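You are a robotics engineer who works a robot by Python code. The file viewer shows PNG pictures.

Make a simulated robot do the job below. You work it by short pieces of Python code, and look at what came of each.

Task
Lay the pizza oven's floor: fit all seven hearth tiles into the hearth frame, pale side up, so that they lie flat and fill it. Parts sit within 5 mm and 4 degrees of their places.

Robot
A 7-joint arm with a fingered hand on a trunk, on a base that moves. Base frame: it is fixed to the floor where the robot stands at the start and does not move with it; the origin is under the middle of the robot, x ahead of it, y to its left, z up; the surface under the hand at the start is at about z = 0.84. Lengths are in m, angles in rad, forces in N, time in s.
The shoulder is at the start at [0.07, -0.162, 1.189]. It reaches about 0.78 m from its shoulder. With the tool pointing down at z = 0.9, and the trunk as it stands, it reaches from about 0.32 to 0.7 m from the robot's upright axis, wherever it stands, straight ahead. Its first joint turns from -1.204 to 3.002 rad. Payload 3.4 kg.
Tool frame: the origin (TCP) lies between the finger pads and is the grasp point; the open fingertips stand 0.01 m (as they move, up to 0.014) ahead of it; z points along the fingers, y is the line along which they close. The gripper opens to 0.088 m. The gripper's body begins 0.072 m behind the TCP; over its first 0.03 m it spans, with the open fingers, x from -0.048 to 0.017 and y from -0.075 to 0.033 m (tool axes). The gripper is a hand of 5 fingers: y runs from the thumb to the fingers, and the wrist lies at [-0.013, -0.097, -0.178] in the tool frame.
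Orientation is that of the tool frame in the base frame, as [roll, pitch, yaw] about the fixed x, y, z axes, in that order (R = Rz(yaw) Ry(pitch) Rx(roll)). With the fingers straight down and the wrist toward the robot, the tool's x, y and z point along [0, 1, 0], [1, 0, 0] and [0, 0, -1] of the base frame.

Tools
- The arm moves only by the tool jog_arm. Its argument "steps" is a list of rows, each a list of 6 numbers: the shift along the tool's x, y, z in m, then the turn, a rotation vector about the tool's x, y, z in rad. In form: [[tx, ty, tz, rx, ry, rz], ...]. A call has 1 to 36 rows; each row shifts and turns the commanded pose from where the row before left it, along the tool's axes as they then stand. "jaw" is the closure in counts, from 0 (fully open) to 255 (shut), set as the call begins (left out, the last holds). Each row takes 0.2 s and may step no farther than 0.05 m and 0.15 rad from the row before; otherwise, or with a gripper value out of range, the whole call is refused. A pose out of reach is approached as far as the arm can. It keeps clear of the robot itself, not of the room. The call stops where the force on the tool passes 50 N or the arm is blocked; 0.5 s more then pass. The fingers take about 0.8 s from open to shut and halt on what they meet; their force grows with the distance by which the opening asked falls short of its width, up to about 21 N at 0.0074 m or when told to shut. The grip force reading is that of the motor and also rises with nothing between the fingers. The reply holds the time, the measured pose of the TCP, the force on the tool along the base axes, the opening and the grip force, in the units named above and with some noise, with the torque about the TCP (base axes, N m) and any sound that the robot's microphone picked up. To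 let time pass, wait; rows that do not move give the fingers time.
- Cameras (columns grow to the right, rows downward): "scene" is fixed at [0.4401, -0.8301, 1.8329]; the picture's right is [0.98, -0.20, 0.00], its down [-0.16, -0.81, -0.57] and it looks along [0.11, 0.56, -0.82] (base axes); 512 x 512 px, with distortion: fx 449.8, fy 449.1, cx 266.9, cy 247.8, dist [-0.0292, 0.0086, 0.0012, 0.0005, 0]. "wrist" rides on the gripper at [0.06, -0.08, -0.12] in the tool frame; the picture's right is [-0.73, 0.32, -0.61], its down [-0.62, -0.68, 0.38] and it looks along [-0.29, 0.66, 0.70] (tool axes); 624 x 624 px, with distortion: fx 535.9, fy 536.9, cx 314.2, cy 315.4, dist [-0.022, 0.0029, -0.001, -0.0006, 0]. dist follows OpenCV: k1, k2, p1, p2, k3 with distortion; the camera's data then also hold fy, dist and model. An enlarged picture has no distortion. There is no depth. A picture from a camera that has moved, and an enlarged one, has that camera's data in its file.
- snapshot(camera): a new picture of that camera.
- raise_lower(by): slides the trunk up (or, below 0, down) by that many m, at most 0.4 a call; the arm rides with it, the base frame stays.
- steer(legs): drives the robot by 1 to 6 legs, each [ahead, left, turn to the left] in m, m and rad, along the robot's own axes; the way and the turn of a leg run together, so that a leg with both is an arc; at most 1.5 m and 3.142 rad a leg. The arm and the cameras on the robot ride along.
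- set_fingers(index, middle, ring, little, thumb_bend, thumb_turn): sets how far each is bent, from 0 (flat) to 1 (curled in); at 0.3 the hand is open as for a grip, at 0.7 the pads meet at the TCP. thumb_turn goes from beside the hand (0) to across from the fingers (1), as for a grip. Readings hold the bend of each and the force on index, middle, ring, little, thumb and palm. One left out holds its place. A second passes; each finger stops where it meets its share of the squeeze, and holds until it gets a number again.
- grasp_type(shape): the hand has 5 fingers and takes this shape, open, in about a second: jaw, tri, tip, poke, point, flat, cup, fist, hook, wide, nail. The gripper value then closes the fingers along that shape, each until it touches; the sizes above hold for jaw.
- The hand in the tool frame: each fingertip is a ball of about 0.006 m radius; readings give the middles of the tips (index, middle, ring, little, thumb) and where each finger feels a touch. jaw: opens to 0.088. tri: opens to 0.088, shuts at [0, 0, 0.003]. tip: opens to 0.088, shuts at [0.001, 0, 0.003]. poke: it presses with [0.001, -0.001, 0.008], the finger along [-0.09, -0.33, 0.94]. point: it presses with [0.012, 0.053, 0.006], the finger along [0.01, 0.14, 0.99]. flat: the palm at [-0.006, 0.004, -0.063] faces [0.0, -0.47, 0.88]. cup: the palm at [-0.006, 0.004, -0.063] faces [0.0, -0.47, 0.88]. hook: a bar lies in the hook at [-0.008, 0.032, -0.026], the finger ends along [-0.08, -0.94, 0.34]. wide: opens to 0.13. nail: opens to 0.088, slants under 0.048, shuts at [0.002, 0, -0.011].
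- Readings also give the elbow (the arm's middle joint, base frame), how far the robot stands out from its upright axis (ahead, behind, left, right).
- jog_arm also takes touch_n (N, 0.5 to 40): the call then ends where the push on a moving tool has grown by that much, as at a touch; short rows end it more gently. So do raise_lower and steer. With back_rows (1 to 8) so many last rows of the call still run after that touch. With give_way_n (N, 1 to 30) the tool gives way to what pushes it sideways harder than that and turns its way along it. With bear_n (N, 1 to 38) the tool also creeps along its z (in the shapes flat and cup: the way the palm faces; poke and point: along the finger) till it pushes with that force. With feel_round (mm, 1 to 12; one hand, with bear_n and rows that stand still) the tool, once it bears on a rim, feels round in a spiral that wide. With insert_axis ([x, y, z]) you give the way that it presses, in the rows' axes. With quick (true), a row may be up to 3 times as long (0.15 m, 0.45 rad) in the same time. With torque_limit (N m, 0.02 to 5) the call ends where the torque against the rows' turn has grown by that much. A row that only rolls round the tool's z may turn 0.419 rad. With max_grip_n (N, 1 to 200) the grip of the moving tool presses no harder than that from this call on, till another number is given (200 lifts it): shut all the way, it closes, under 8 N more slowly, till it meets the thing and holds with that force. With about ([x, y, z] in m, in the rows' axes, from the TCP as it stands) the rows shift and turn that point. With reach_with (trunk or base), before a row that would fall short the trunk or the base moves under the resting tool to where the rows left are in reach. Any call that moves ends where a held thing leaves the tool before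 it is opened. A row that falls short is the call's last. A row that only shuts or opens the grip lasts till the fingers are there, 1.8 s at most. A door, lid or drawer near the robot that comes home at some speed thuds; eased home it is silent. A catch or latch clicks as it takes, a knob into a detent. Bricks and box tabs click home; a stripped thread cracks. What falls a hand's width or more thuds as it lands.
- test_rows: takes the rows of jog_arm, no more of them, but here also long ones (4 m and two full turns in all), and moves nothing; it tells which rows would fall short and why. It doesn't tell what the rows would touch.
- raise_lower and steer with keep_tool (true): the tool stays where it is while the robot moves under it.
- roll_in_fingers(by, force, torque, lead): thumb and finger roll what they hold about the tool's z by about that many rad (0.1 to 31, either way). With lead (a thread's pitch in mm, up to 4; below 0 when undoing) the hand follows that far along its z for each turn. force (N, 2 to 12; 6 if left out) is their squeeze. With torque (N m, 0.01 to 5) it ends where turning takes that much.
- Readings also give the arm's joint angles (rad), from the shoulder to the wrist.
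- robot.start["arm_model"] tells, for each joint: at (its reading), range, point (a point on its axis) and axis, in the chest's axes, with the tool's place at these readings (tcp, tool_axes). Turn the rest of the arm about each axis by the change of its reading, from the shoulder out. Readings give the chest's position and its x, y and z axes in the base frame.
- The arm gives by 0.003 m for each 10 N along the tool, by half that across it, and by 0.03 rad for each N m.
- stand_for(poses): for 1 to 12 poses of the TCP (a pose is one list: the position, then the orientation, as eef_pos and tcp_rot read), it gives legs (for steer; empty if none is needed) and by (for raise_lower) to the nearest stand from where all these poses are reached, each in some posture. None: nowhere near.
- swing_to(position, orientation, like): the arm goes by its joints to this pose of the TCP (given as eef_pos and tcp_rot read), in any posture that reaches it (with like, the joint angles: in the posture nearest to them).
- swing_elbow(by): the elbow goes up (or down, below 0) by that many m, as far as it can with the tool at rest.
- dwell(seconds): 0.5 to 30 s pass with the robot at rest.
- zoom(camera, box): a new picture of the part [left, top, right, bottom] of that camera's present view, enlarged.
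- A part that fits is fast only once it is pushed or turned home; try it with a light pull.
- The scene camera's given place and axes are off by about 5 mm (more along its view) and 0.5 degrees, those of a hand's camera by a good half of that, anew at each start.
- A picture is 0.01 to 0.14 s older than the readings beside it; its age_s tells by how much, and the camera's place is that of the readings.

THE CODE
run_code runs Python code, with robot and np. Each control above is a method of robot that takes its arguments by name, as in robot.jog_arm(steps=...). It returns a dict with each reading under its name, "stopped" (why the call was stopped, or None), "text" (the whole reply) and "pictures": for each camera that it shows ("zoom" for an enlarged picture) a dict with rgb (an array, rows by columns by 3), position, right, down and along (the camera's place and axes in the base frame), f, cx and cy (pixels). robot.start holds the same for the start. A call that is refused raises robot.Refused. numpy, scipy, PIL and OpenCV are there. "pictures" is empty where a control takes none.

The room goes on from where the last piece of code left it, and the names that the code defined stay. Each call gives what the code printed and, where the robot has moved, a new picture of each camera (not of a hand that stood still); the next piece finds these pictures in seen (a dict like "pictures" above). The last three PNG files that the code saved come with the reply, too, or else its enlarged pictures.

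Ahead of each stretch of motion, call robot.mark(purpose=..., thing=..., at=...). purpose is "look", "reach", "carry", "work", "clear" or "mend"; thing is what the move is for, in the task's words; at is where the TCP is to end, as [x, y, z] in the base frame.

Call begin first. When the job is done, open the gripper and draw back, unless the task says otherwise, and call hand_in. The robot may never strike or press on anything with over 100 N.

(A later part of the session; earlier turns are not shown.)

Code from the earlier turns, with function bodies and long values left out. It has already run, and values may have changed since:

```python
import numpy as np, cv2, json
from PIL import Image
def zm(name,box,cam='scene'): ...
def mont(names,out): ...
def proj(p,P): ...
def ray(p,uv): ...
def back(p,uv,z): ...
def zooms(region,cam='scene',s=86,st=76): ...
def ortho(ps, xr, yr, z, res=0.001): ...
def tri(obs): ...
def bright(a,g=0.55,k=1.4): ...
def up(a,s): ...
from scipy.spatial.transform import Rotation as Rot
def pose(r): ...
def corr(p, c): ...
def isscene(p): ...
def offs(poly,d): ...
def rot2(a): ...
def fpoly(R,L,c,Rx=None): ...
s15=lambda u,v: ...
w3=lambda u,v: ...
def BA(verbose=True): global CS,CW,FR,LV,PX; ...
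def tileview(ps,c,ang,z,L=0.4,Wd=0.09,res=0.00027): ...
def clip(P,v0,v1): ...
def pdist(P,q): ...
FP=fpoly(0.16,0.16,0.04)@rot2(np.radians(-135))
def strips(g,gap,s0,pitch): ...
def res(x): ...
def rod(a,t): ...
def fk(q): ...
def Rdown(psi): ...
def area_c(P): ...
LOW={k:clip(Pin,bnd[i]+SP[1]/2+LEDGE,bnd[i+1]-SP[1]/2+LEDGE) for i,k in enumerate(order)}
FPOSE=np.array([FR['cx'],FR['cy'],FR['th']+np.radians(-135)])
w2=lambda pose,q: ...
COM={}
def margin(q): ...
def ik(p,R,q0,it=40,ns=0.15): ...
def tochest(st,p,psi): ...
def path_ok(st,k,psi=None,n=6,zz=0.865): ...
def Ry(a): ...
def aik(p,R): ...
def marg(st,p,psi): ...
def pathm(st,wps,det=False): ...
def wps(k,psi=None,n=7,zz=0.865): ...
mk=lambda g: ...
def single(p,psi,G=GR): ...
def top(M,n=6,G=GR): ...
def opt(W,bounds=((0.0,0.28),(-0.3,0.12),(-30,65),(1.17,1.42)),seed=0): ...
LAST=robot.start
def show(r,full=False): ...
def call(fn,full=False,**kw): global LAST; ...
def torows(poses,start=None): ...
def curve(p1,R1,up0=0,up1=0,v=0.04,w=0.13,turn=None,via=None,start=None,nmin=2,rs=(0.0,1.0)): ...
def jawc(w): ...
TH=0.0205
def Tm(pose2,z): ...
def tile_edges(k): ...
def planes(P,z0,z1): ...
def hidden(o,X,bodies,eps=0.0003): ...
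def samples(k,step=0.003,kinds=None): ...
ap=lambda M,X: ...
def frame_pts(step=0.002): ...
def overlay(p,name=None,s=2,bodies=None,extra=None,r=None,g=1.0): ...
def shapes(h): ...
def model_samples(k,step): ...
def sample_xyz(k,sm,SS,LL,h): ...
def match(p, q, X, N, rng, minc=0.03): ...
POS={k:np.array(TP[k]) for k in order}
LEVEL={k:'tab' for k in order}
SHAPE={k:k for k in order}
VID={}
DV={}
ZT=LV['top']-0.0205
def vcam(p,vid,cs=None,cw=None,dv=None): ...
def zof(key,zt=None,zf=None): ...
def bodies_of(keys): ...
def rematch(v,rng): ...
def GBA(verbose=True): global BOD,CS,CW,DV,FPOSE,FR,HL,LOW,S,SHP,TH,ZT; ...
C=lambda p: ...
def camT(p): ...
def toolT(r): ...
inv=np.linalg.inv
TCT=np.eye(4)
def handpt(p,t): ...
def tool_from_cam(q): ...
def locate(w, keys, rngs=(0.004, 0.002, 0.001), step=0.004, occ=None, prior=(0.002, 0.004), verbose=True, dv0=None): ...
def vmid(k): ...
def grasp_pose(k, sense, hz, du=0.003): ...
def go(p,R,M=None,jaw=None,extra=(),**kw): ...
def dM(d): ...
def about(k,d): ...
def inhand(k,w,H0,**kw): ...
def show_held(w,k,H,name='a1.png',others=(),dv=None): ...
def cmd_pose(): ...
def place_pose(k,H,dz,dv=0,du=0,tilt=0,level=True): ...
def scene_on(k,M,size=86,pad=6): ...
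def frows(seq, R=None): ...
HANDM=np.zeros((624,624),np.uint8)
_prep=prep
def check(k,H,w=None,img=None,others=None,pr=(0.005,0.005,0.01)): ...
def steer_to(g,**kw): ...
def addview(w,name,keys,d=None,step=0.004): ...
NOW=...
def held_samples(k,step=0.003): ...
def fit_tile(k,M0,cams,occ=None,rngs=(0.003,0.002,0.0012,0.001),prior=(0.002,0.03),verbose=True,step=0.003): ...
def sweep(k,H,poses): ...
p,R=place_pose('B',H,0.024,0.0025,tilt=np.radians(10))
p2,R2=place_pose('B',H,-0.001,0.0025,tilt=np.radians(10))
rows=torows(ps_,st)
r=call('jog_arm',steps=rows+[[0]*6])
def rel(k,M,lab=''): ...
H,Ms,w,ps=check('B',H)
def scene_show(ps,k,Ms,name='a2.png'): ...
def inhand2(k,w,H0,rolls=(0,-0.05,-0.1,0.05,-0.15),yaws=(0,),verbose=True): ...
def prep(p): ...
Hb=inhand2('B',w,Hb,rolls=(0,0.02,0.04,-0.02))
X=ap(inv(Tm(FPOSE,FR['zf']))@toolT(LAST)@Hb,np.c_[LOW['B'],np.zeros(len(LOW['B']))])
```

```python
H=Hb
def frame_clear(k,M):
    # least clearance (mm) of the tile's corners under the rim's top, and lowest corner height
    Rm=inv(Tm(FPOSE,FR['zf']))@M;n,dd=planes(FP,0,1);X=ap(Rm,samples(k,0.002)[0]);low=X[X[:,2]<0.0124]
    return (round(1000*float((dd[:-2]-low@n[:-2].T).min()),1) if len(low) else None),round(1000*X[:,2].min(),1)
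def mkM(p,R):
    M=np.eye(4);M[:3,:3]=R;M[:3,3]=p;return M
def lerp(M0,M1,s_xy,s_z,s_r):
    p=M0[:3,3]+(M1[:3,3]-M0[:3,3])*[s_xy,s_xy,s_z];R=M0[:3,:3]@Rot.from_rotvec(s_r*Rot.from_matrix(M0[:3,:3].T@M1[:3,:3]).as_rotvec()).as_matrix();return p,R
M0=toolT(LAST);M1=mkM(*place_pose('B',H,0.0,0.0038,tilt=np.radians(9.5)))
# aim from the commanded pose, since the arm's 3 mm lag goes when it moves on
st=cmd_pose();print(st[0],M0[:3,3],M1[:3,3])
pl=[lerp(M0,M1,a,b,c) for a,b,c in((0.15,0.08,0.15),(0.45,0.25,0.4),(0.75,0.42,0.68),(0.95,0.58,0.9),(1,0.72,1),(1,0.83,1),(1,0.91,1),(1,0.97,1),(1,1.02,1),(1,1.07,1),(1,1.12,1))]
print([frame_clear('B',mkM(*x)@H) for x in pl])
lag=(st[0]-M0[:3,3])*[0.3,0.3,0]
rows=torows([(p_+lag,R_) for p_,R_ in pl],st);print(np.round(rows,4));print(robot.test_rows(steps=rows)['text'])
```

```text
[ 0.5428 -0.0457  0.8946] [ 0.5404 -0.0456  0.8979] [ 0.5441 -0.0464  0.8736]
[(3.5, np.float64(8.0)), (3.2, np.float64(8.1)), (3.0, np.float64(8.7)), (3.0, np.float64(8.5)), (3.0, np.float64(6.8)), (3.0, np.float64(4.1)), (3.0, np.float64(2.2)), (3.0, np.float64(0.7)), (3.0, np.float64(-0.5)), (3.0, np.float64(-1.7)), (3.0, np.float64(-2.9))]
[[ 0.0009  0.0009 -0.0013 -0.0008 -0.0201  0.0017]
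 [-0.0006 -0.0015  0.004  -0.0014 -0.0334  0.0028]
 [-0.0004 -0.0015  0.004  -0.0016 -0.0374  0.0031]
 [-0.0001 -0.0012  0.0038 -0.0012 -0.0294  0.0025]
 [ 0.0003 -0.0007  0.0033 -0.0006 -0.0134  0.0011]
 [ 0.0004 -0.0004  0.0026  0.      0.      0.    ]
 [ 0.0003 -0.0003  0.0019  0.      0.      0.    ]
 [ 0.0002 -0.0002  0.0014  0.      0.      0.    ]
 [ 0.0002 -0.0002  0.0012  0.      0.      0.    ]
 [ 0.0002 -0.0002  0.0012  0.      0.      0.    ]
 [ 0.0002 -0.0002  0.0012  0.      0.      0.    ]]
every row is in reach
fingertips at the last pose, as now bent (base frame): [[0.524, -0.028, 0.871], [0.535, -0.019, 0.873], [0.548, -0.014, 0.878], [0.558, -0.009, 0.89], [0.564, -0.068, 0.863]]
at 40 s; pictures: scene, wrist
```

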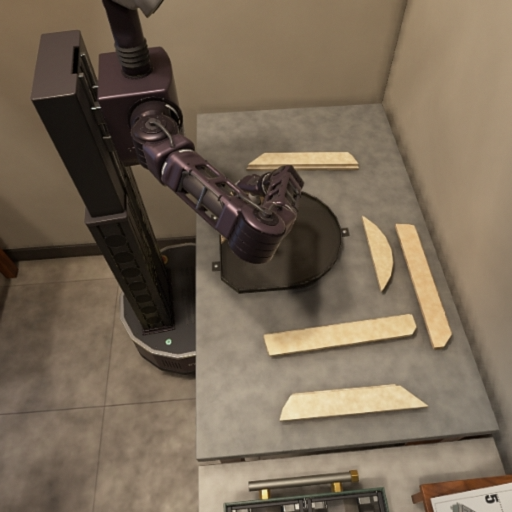

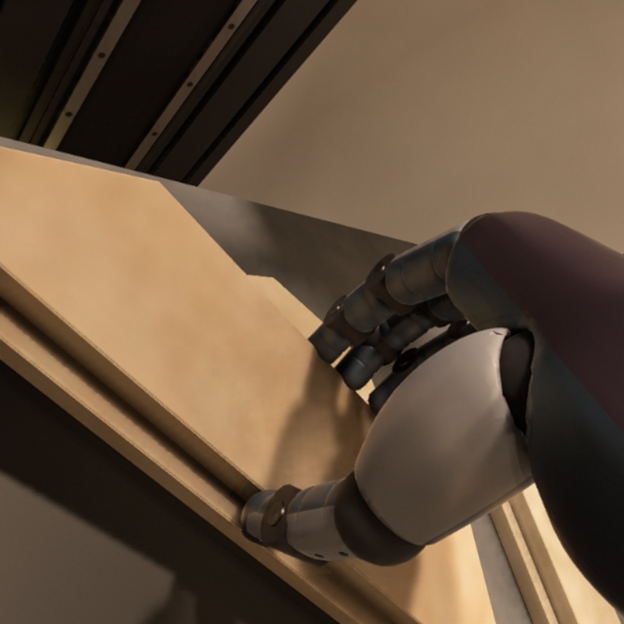

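```python
r=call('jog_arm',steps=rows,touch_n=3.5);print(r['touch'],r['fingertips'])
w=robot.snapshot(camera='wrist')['pictures']['wrist'];H=inhand2('B',w,H,rolls=(0,-0.04,0.04));rel('B',toolT(LAST)@H,'reading');rel('B',camT(w)@inv(TCT)@H,'camera')
Ml,d=locate(w,['F_','A'],occ={'B':toolT(LAST)@H},rngs=(0.002,0.001));rel('B',Ml@H,'located')
show_held(w,'B',H,others=NOW,dv=d)
```

```text
t 42.7 stop None p [ 0.5447 -0.0472  0.8717] psi 129.75 tiltx,y(deg) -8.17 9.12 F [0.2, 0.4, -2.6] T [0.0, -0.04, -0.03] w 0.0399 gf 16.3
  q [1.449, 1.159, -2.056, 2.231, 2.056, -0.82, -1.663] ff [8.5, 5.1, 2.7, 0.0, 16.5, 0.0] base [0.283, 0.0819, 0.005] chest [0.2854, 0.0787, 1.1827]
[[0.0049, 0.0231, 0.0031], [-0.0089, 0.0229, 0.0038], [-0.0256, 0.0224, 0.007], None, [-0.0005, -0.0257, 0.0027]] [[0.0053, 0.0262, 0.0048], [-0.0095, 0.0258, 0.0033], [-0.0231, 0.0226, 0.0006], [-0.0359, 0.0228, -0.0096], [-0.0003, -0.0301, 0.0027]]
score 97  top centre in tool [-1.6 -2.   2.5] u axis [ 0.9905  0.0225 -0.136 ] normal [-0.1365  0.025  -0.9903]
reading B pivot du,dv,dz mm [ 0.6  6.  -1.5] tilt 7.74 roll(+u end up) -0.27 yaw -0.35
camera B pivot du,dv,dz mm [1.4 5.5 0.4] tilt 7.65 roll(+u end up) -0.31 yaw -0.23
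locate dv [-0.8  0.8 -2.   1.   0.2  0.9] n {'F_': 34, 'A': 22} med 0.08 sd [0.9 0.8 1.6 3.5 3.5 2.8] tool [ 0.5443 -0.0494  0.8737]
located B pivot du,dv,dz mm [2.2 7.6 0.5] tilt 7.71 roll(+u end up) -0.27 yaw -0.22
at 43 s; pictures: scene, wrist, a1.png
```

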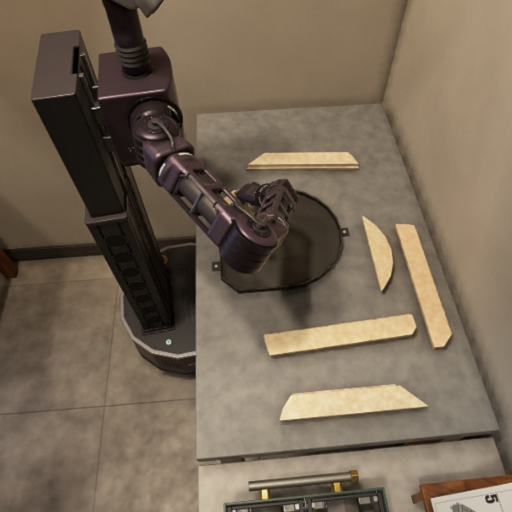

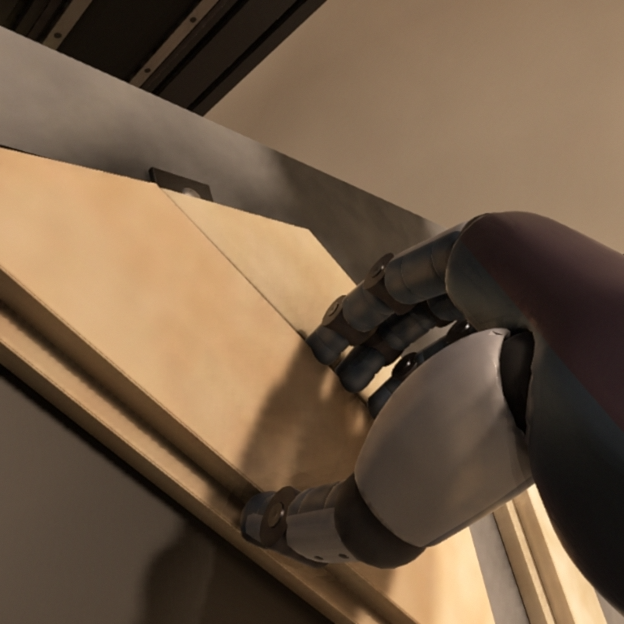

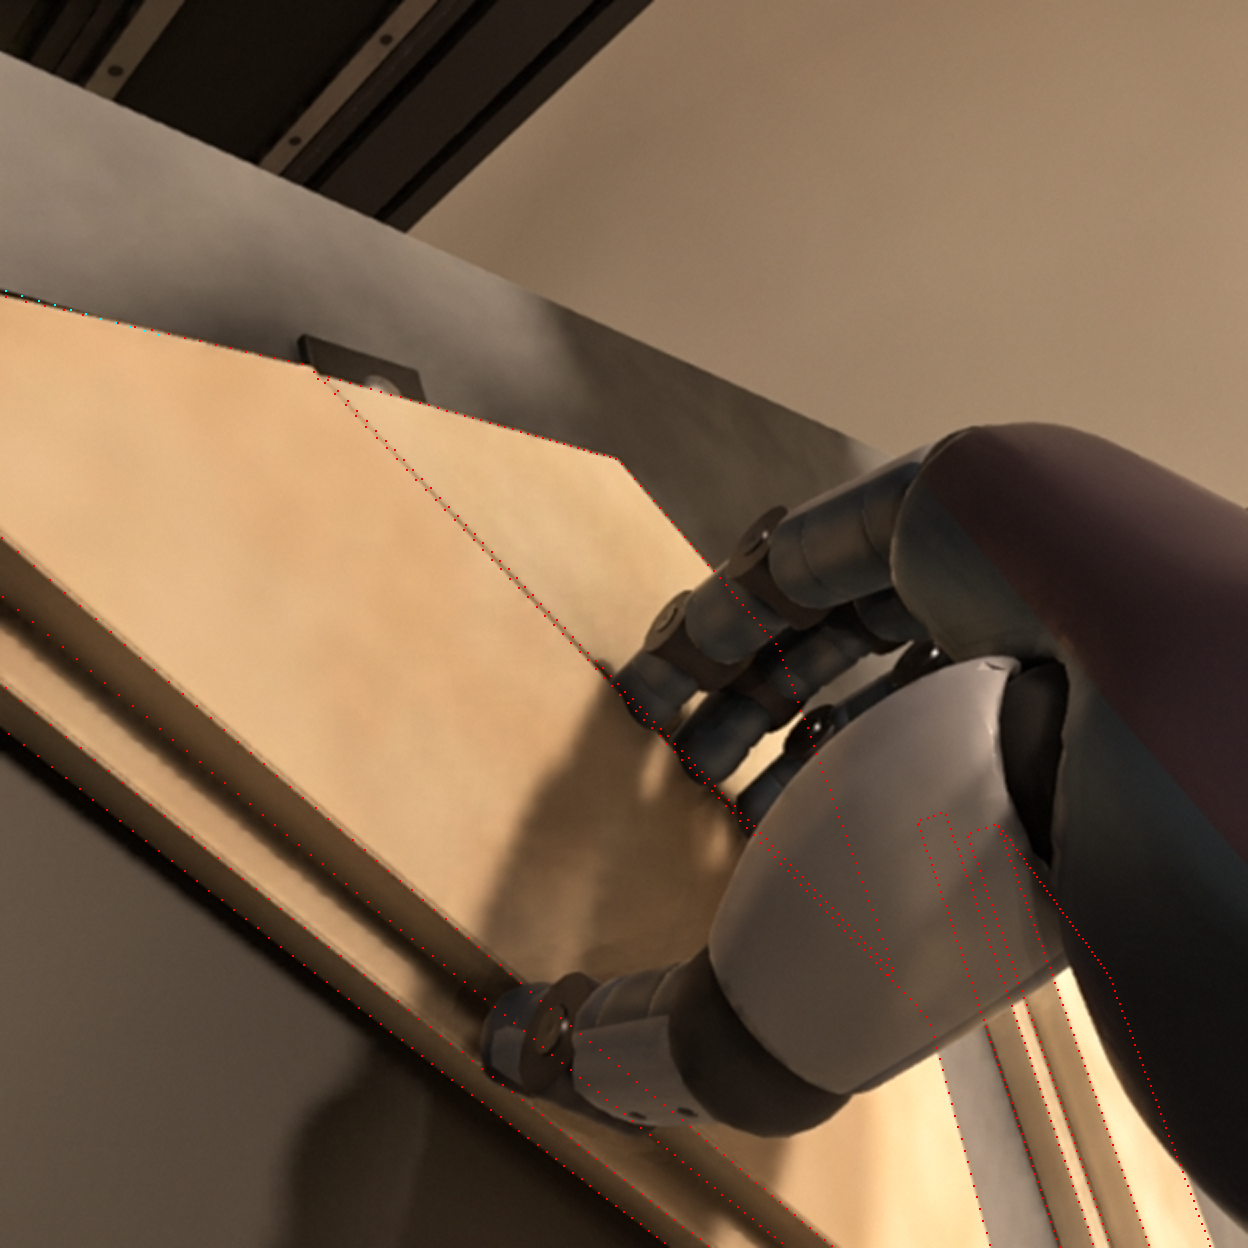

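```python
r=call('jog_arm',steps=frows([(-0.3,-0.7,0.5,-0.6,0,0.1),(-0.4,-1.5,0.5,-0.7,0,0.15),(-0.3,-1.7,0.3,-0.4),(0,-1.3,0),(0,-0.6,0)]),touch_n=7);print(r['touch'])
def check_w(k,H,keys,rolls=(0,-0.03,0.03),img=True):
    w=robot.snapshot(camera='wrist')['pictures']['wrist'];H=inhand2(k,w,H,rolls=rolls);rel(k,toolT(LAST)@H,'reading');rel(k,camT(w)@inv(TCT)@H,'camera ')
    Ml,d=locate(w,keys,occ={k:toolT(LAST)@H},rngs=(0.002,0.0015,0.001),prior=(0.001,0.003));rel(k,Ml@H,'located')
    if img: show_held(w,k,H,others=NOW,dv=d)
    return H,Ml,w
H,Ml,w=check_w('B',H,['F_','A'])
```

```text
t 43.8 stop None p [ 0.5423 -0.0412  0.8728] psi 129.68 tiltx,y(deg) -7.94 10.47 F [1.1, -0.6, -2.0] T [-0.05, -0.07, 0.0] w 0.0399 gf 16.6
  q [1.433, 1.148, -2.047, 2.227, 2.077, -0.812, -1.672] ff [8.4, 4.9, 2.7, 0.0, 16.8, 0.1] base [0.283, 0.0819, 0.005] chest [0.2854, 0.0787, 1.1827]
[[0.0047, 0.0227, 0.0026], [-0.0086, 0.0228, 0.0041], [-0.0258, 0.0228, 0.0075], None, [0.0004, -0.0269, 0.0035]]
score 80  top centre in tool [-1.9 -2.2  2.4] u axis [ 0.9903  0.0166 -0.1377] normal [-0.1381  0.0298 -0.99  ]
reading B pivot du,dv,dz mm [-1.5 -0.5 -0.9] tilt 8.83 roll(+u end up) -0.01 yaw -0.04
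camera  B pivot du,dv,dz mm [-0.5 -0.9  0.6] tilt 8.78 roll(+u end up) -0.17 yaw 0.09
locate dv [-0.4  0.8  0.  -0.6 -0.5 -0.2] n {'F_': 21, 'A': 28} med 0.09 sd [0.7 0.6 0.9 2.8 2.4 2.1] tool [ 0.5417 -0.0419  0.8735]
located B pivot du,dv,dz mm [-0.8 -0.3 -0.1] tilt 8.73 roll(+u end up) -0.17 yaw 0.08
at 44 s; pictures: scene, wrist, a1.png
```

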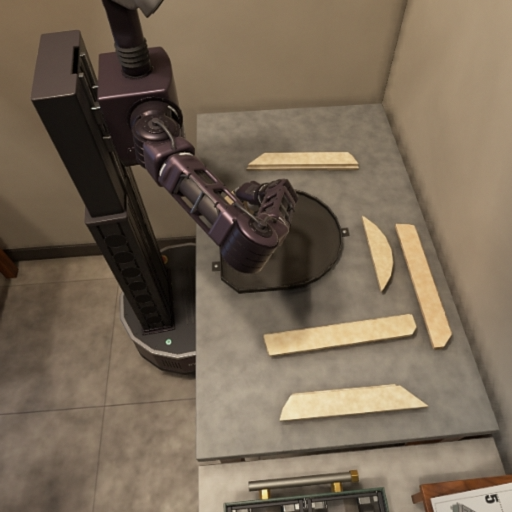

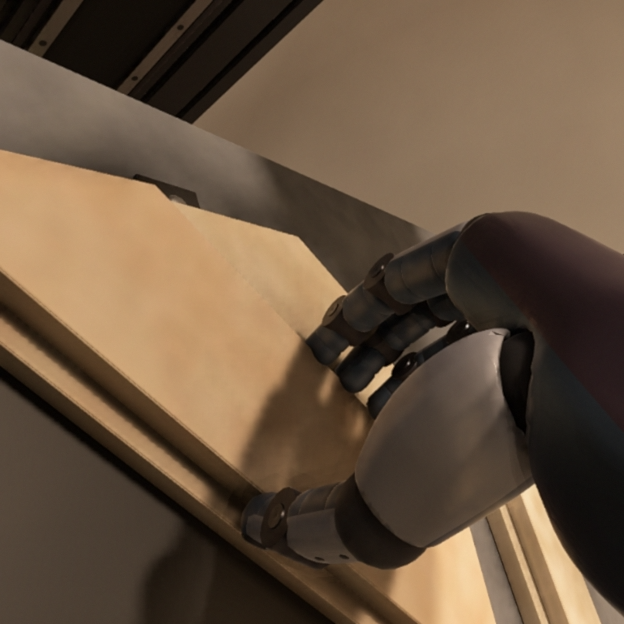

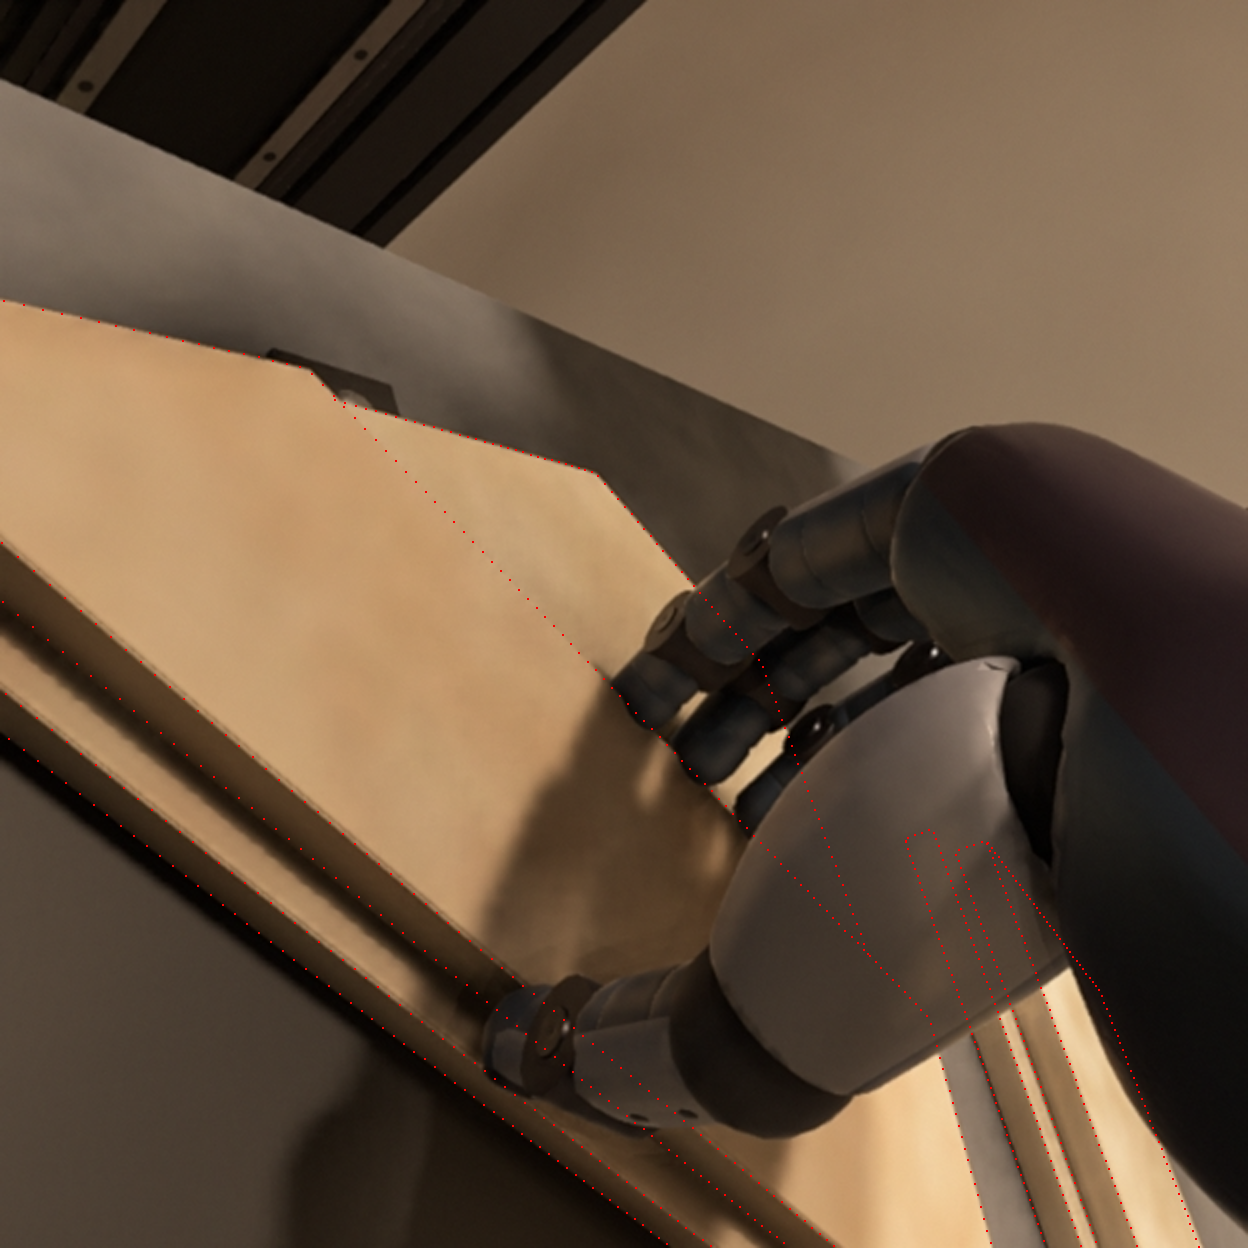

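```python
robot.mark(purpose='clear',thing='second hearth tile',at=[0.545,-0.043,0.92])
r=call('jog_arm',steps=[[0]*6]*2,jaw=jawc(0.060))
def laid(k,extra=(),img='a1.png',scene=True,M0=None):
    # measure a laid tile from the wrist picture (and the scene) with free height and tilt
    key=k+'_';w=robot.snapshot(camera='wrist')['pictures']['wrist'];others=[x for x in NOW if x!=key]
    M0=Tm(FPOSE,FR['zf']) if M0 is None else M0
    Ml,d=locate(w,others,occ={k:M0},rngs=(0.002,0.0015,0.001),prior=(0.001,0.003));q=corr(w,CW+d)
    cams=[(w,q)]+([(p_,C(p_)) for p_ in scene_on(k,M0)] if scene else [])
    Mf=fit_tile(k,M0,cams,occ=bodies_of(others));rel(k,Mf,'laid')
    DV['show']=d;VID[id(w)]='show';overlay(w,img,bodies=dict(bodies_of(others),**{k:Mf}),r=LAST);VID.pop(id(w));DV.pop('show')
    return Mf,w,d
Mf,w,d=laid('B')
```

```text
t 45.6 stop None p [ 0.5422 -0.0409  0.8723] psi 129.64 tiltx,y(deg) -7.94 10.58 F [-0.2, 0.6, -0.6] T [0.0, 0.0, -0.01] w 0.0606 gf 0.0
  q [1.431, 1.145, -2.046, 2.224, 2.082, -0.813, -1.677] ff [0.0, 0.1, 0.0, 0.1, 0.1, 0.0] base [0.283, 0.0819, 0.005] chest [0.2851, 0.0789, 1.1827]
locate dv [-1.3  0.4 -3.2  1.3  0.4 -1.4] n {'A': 26, 'F_': 42} med 0.11 sd [0.8 0.6 1.3 2.8 2.9 2.3] tool [ 0.5418 -0.0428  0.8733]
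fit B n [102] med 0.05 d [0.1 1.4 0.4] [-0.43  0.3   0.01]
laid B pivot du,dv,dz mm [-0.   1.2  0.2] tilt 0.43 roll(+u end up) -0.30 yaw 0.01
at 46 s; pictures: scene, wrist, a1.png
```

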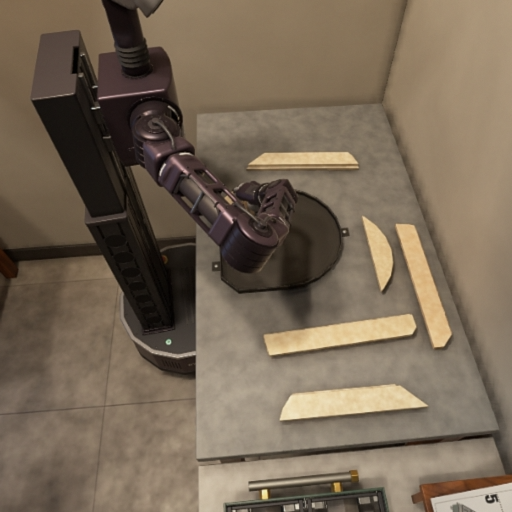

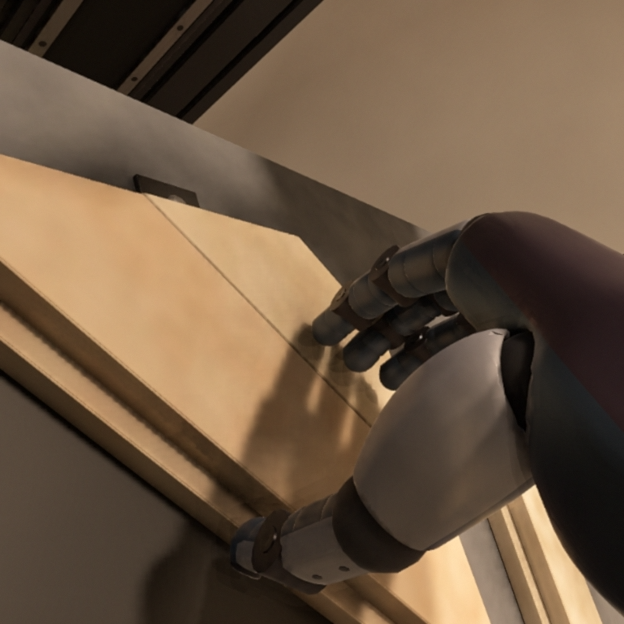

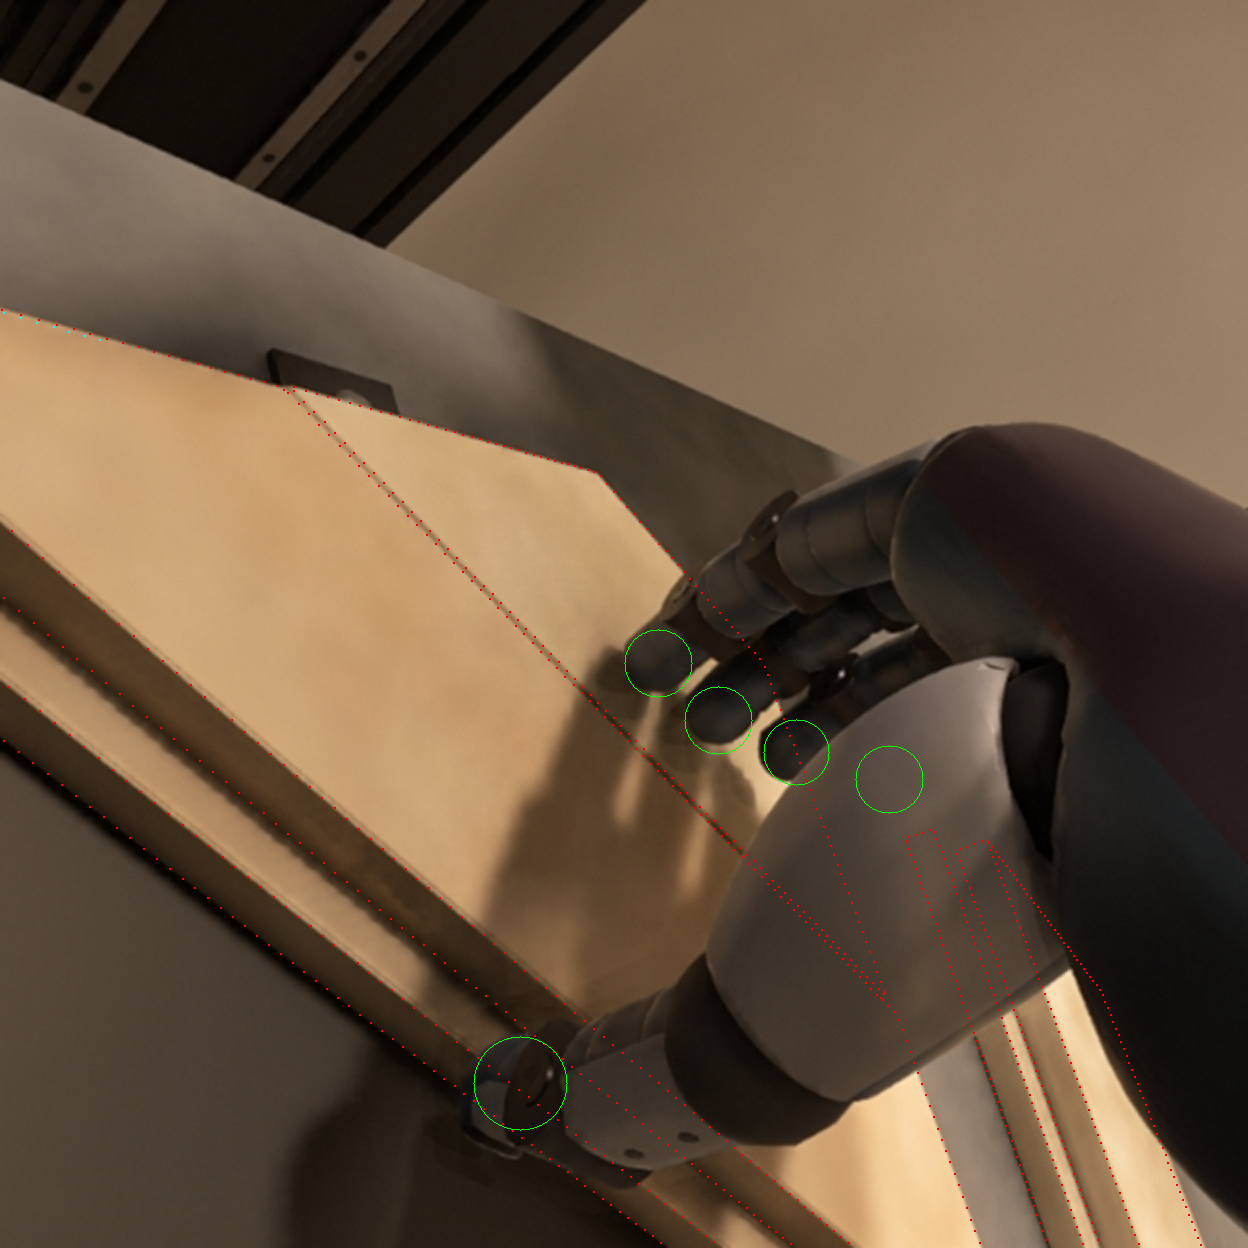

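```python
def set_laid(k,M):
    key=k+'_';POS[key]=np.array([M[0,3],M[1,3],np.arctan2(M[1,0],M[0,0])]);c=np.r_[COM[k][0],vmid(k),TH]
    POS[key][:2]=ap(M,c)[:2]-rot2(POS[key][2])@c[:2];LEVEL[key]='floor';SHAPE[key]=k
    if key not in NOW: NOW.append(key)
set_laid('B',Mf);addview(w,'w5',['F_','B_','A'],d,step=0.003)
def grasp2(k,sense,hz=0.0188,roll=4,du=0.003):
    p,R=grasp_pose(k,sense,hz,du);return p,R@Rot.from_rotvec([0,np.radians(roll),0]).as_matrix()
pA,RA=grasp2('A',-1);print('ring dz',(RA@np.array([-0.023,0,0]))[2])
robot.mark(purpose='reach',thing='third hearth tile',at=[float(x) for x in pA])
st=cmd_pose();ps_=[(st[0]+[0,0,z],st[1]) for z in (0.004,0.013)]
ps_+=curve(pA+[0,0,0.028],RA,0.05,0.05,start=ps_[-1],rs=(0.05,0.9),v=0.035)[1:-1]+[(pA+[0,0,z],RA) for z in (0.026,0.017,0.009,0.004,0.001)]
rows=torows(ps_,st);print(len(rows),np.round([x[0][2] for x in ps_],3));t=robot.test_rows(steps=rows)['text'];print(t)
if t.startswith('every'):
    r=call('jog_arm',steps=rows,jaw=jawc(0.065))
    def tipcheck(k,keys):
        w=robot.snapshot(camera='wrist')['pictures']['wrist'];M,d=locate(w,keys);B=Tm(POS[k],ZT);f=np.array(LAST['fingertips'])
        for lab,Mx in (('vision',M),('reading',toolT(LAST)),('camera',camT(w)@inv(TCT))):
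            X=ap(inv(B)@Mx,f);c=ap(inv(Mx)@B,np.r_[COM[k][0],vmid(k),TH]);print(lab,'depth of tips mm',np.round((TH-X[:,2])*1000,1),'top centre in tool',np.round(c*1000,1),'yaw',round(np.degrees((inv(Mx)@B)[1,0]),2))
        return w,M,d
    w,M,d=tipcheck('A',['A','B_'])
```

```text
ring dz -0.0016043988961148819
18 [0.877 0.886 0.907 0.915 0.92  0.923 0.924 0.925 0.924 0.923 0.919 0.91  0.898 0.887 0.878 0.87  0.865 0.862]
every row is in reach
fingertips at the last pose, as now bent (base frame): [[0.745, 0.166, 0.859], [0.759, 0.163, 0.858], [0.774, 0.161, 0.861], [0.787, 0.159, 0.871], [0.738, 0.093, 0.861]]
t 49.5 stop None p [0.7461 0.1282 0.8623] psi 79.63 tiltx,y(deg) 4.18 0.26 F [0.2, 0.5, -0.2] T [0.0, -0.02, -0.02] w 0.0645 gf 0.1
  q [1.585, 0.382, -2.11, 1.614, 1.93, -0.428, -0.422] ff [0.0, 0.0, 0.0, 0.0, 0.0, 0.0] base [0.283, 0.0819, 0.005] chest [0.2856, 0.0789, 1.1827]
locate dv [-1.   0.8  1.4 -2.2 -1.3 -0.1] n {'A': 69} med 0.1 sd [2.  1.6 0.8 4.4 4.1 2. ] tool [0.7461 0.1284 0.8623]
vision depth of tips mm [ 3.4  3.9  1.8 -9.3  2.5] top centre in tool [-2.2 -0.8 -0.3] yaw 0.31
reading depth of tips mm [ 3.3  3.8  1.7 -9.3  2.6] top centre in tool [-2.1 -0.6 -0.3] yaw 0.31
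camera depth of tips mm [  1.1   1.7  -0.4 -11.5   0.5] top centre in tool [-2.4 -1.1  1.8] yaw 0.34
at 50 s; pictures: scene, wrist
```

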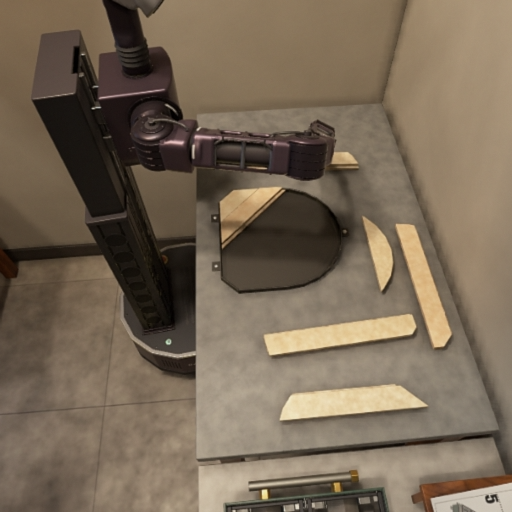

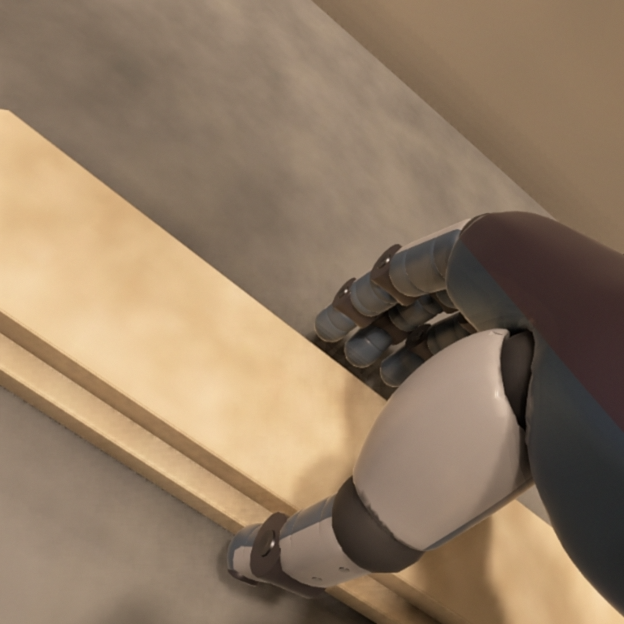

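```python
r=call('jog_arm',steps=frows([(0,0,-2.0)]))
r=call('set_fingers',full=True,index=0.62,middle=0.62,ring=0.62,thumb_bend=0.62)
w,M,d=tipcheck('A',['A','B_'])
```

```text
t 50.2 stop None p [0.7464 0.1294 0.8598] psi 79.63 tiltx,y(deg) 4.18 0.26 F [1.1, -0.9, 0.4] T [-0.03, -0.02, -0.03] w 0.0645 gf 0.0
  q [1.581, 0.379, -2.112, 1.613, 1.927, -0.422, -0.419] ff [0.1, 0.0, 0.0, 0.0, 0.0, 0.1] base [0.283, 0.0819, 0.005] chest [0.2856, 0.0789, 1.1827]
t 51.4 stop None p [0.7457 0.1293 0.8617] psi 79.88 tiltx,y(deg) 4.35 0.03 F [1.3, -0.2, 2.4] T [-0.14, 0.03, 0.15] w 0.0422 gf 14.2
  q [1.581, 0.379, -2.108, 1.611, 1.93, -0.429, -0.424] ff [4.3, 4.6, 5.3, 0.1, 14.7, 0.0] base [0.283, 0.0819, 0.005] chest [0.2854, 0.079, 1.1827]
time_s: 51.4
eef_pos: [0.7457, 0.1293, 0.8617]
tcp_rot: [3.141, -0.076, 2.965]
wrist_force: [1.3, -0.2, 2.4]
mean force: [0.5, -0.67, 1.27]
ft_torque: [-0.14, 0.03, 0.15]
grip_width: 0.0422
grip_force: 14.2
shape: fingers
bend: [0.49, 0.49, 0.5, 0.42, 0.37, 0.99]
finger forces: [4.3, 4.6, 5.3, 0.1, 14.7, 0.0]
fingertips: [[0.0054, 0.0286, 0.0039], [-0.0101, 0.0287, 0.0047], [-0.0247, 0.0262, 0.0007], [-0.036, 0.04, -0.0119], [0.0011, -0.0291, 0.0049]]
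touch: [[0.0062, 0.0236, 0.004], [-0.0099, 0.0237, 0.0045], [-0.0241, 0.024, 0.0009], -, [0.0002, -0.0271, 0.0056]]
joint angles: [1.581, 0.379, -2.108, 1.611, 1.93, -0.429, -0.424]
elbow: [0.6545, -0.1714, 1.1711]
trunk travel left (down, up): [-0.671, 0.269]
robot x, y, heading: [0.283, 0.0819, 0.005]
stands out: [0.521, 0.261, 0.261, 0.327]
chest position: [0.2854, 0.079, 1.1827]
chest axes: [[1.0, 0.0028, -0.0009], [-0.0028, 1.0, 0.0011], [0.0009, -0.0011, 1.0]]
locate dv [-0.3  0.4  0.1 -0.8 -0.7 -2.3] n {'A': 69} med 0.1 sd [1.6 1.3 0.7 3.7 3.8 1.8] tool [0.7459 0.1288 0.8611]
vision depth of tips mm [ 4.9  6.8  3.8 -7.9  6.1] top centre in tool [-2.3 -1.1 -1.5] yaw 0.65
reading depth of tips mm [ 4.2  6.2  3.3 -8.4  5.5] top centre in tool [-2.6 -1.6 -0.9] yaw 0.55
camera depth of tips mm [ 4.4  6.3  3.4 -8.3  5.7] top centre in tool [-2.4 -1.5 -1. ] yaw 0.56
at 51 s; pictures: scene, wrist
```

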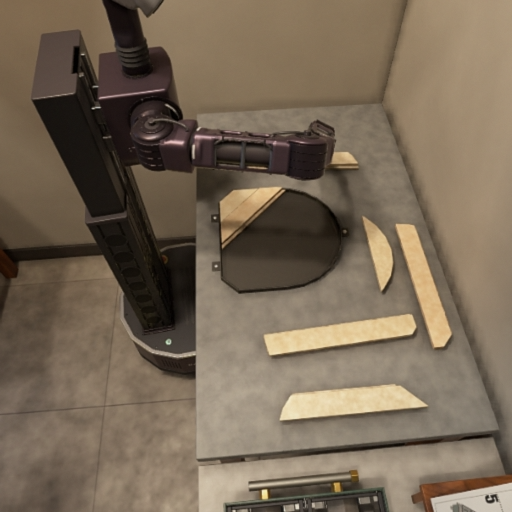

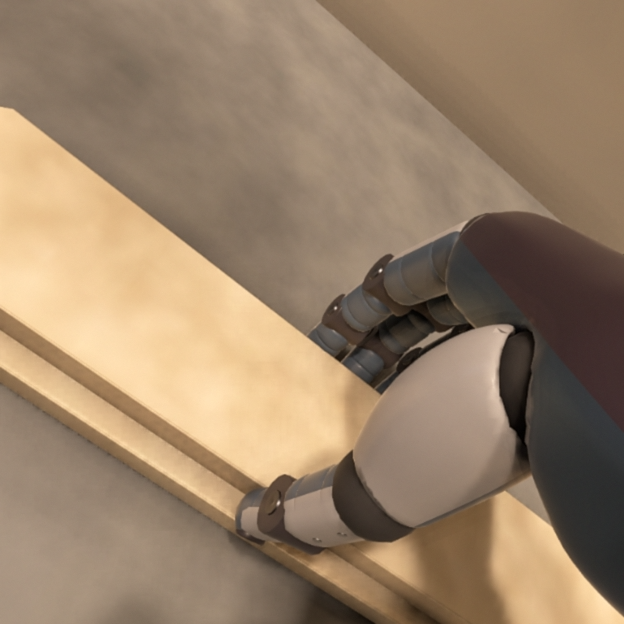

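```python
H=inv(M)@Tm(POS['A'],ZT)
robot.mark(purpose='carry',thing='third hearth tile',at=[0.571,-0.086,0.872])
r=call('jog_arm',steps=frows([(0,0,z) for z in (2,4,8,11,10,5)]));print(r['fingertips'],r['touch'])
NOW=[k for k in NOW if k!='A']
w=robot.snapshot(camera='wrist')['pictures']['wrist'];H=inhand2('A',w,H,rolls=(0,-0.04,0.04),yaws=(0,-0.05));show_held(w,'A',H,others=NOW)
def joint(k,H,w,Mt=None):
    # in-hand pose from wrist and scene pictures together
    Mt=toolT(LAST) if Mt is None else Mt;Tc=Mt@camT(corr(dict(position=TCT[:3,3],right=TCT[:3,0],down=TCT[:3,1],along=TCT[:3,2]),CW))
    q=dict(w,position=Tc[:3,3],right=Tc[:3,0],down=Tc[:3,1],along=Tc[:3,2]);ps=scene_on(k,Mt@H)
    Ms=fit_tile(k,Mt@H,[(p_,C(p_)) for p_ in ps],occ=bodies_of(NOW),prior=((0.004,0.002,0.001),(0.005,0.008,0.01)));return Ms,ps
Ms,ps=joint('A',H,w);print(ap(inv(toolT(LAST))@Ms,np.r_[COM['A'][0],vmid('A'),TH]),(inv(toolT(LAST))@Ms)[:3,0]);scene_show(ps,'A',Ms)
```

```text
t 53.8 stop None p [0.7456 0.1284 0.9005] psi 79.69 tiltx,y(deg) 4.24 0.26 F [0.3, 0.3, -5.7] T [0.02, -0.02, 0.0] w 0.0423 gf 14.0
  q [1.667, 0.407, -2.1, 1.681, 1.946, -0.459, -0.377] ff [5.5, 4.1, 3.8, 0.0, 13.7, 0.1] base [0.283, 0.0819, 0.005] chest [0.2889, 0.0788, 1.1866]
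[[0.0047, 0.0291, 0.0043], [-0.0101, 0.0287, 0.0047], [-0.0257, 0.026, 0.0016], [-0.036, 0.04, -0.0119], [0.0046, -0.0285, 0.0049]] [[0.0059, 0.0248, 0.0056], [-0.0099, 0.024, 0.0046], [-0.0237, 0.0226, 0.0006], None, [0.0027, -0.0248, 0.0049]]
score 126  top centre in tool [-2.7 -0.9 -0. ] u axis [0.9946 0.0834 0.0625] normal [ 0.0657 -0.0368 -0.9972]
fit A n [90] med 0.15 d [ 2.3  0.4 -0.1] [ 0.26 -0.02  0.02]
[-0.0004 -0.0011  0.0003] [0.9946 0.0831 0.0621]
at 54 s; pictures: scene, wrist, a1.png, a2.png
```

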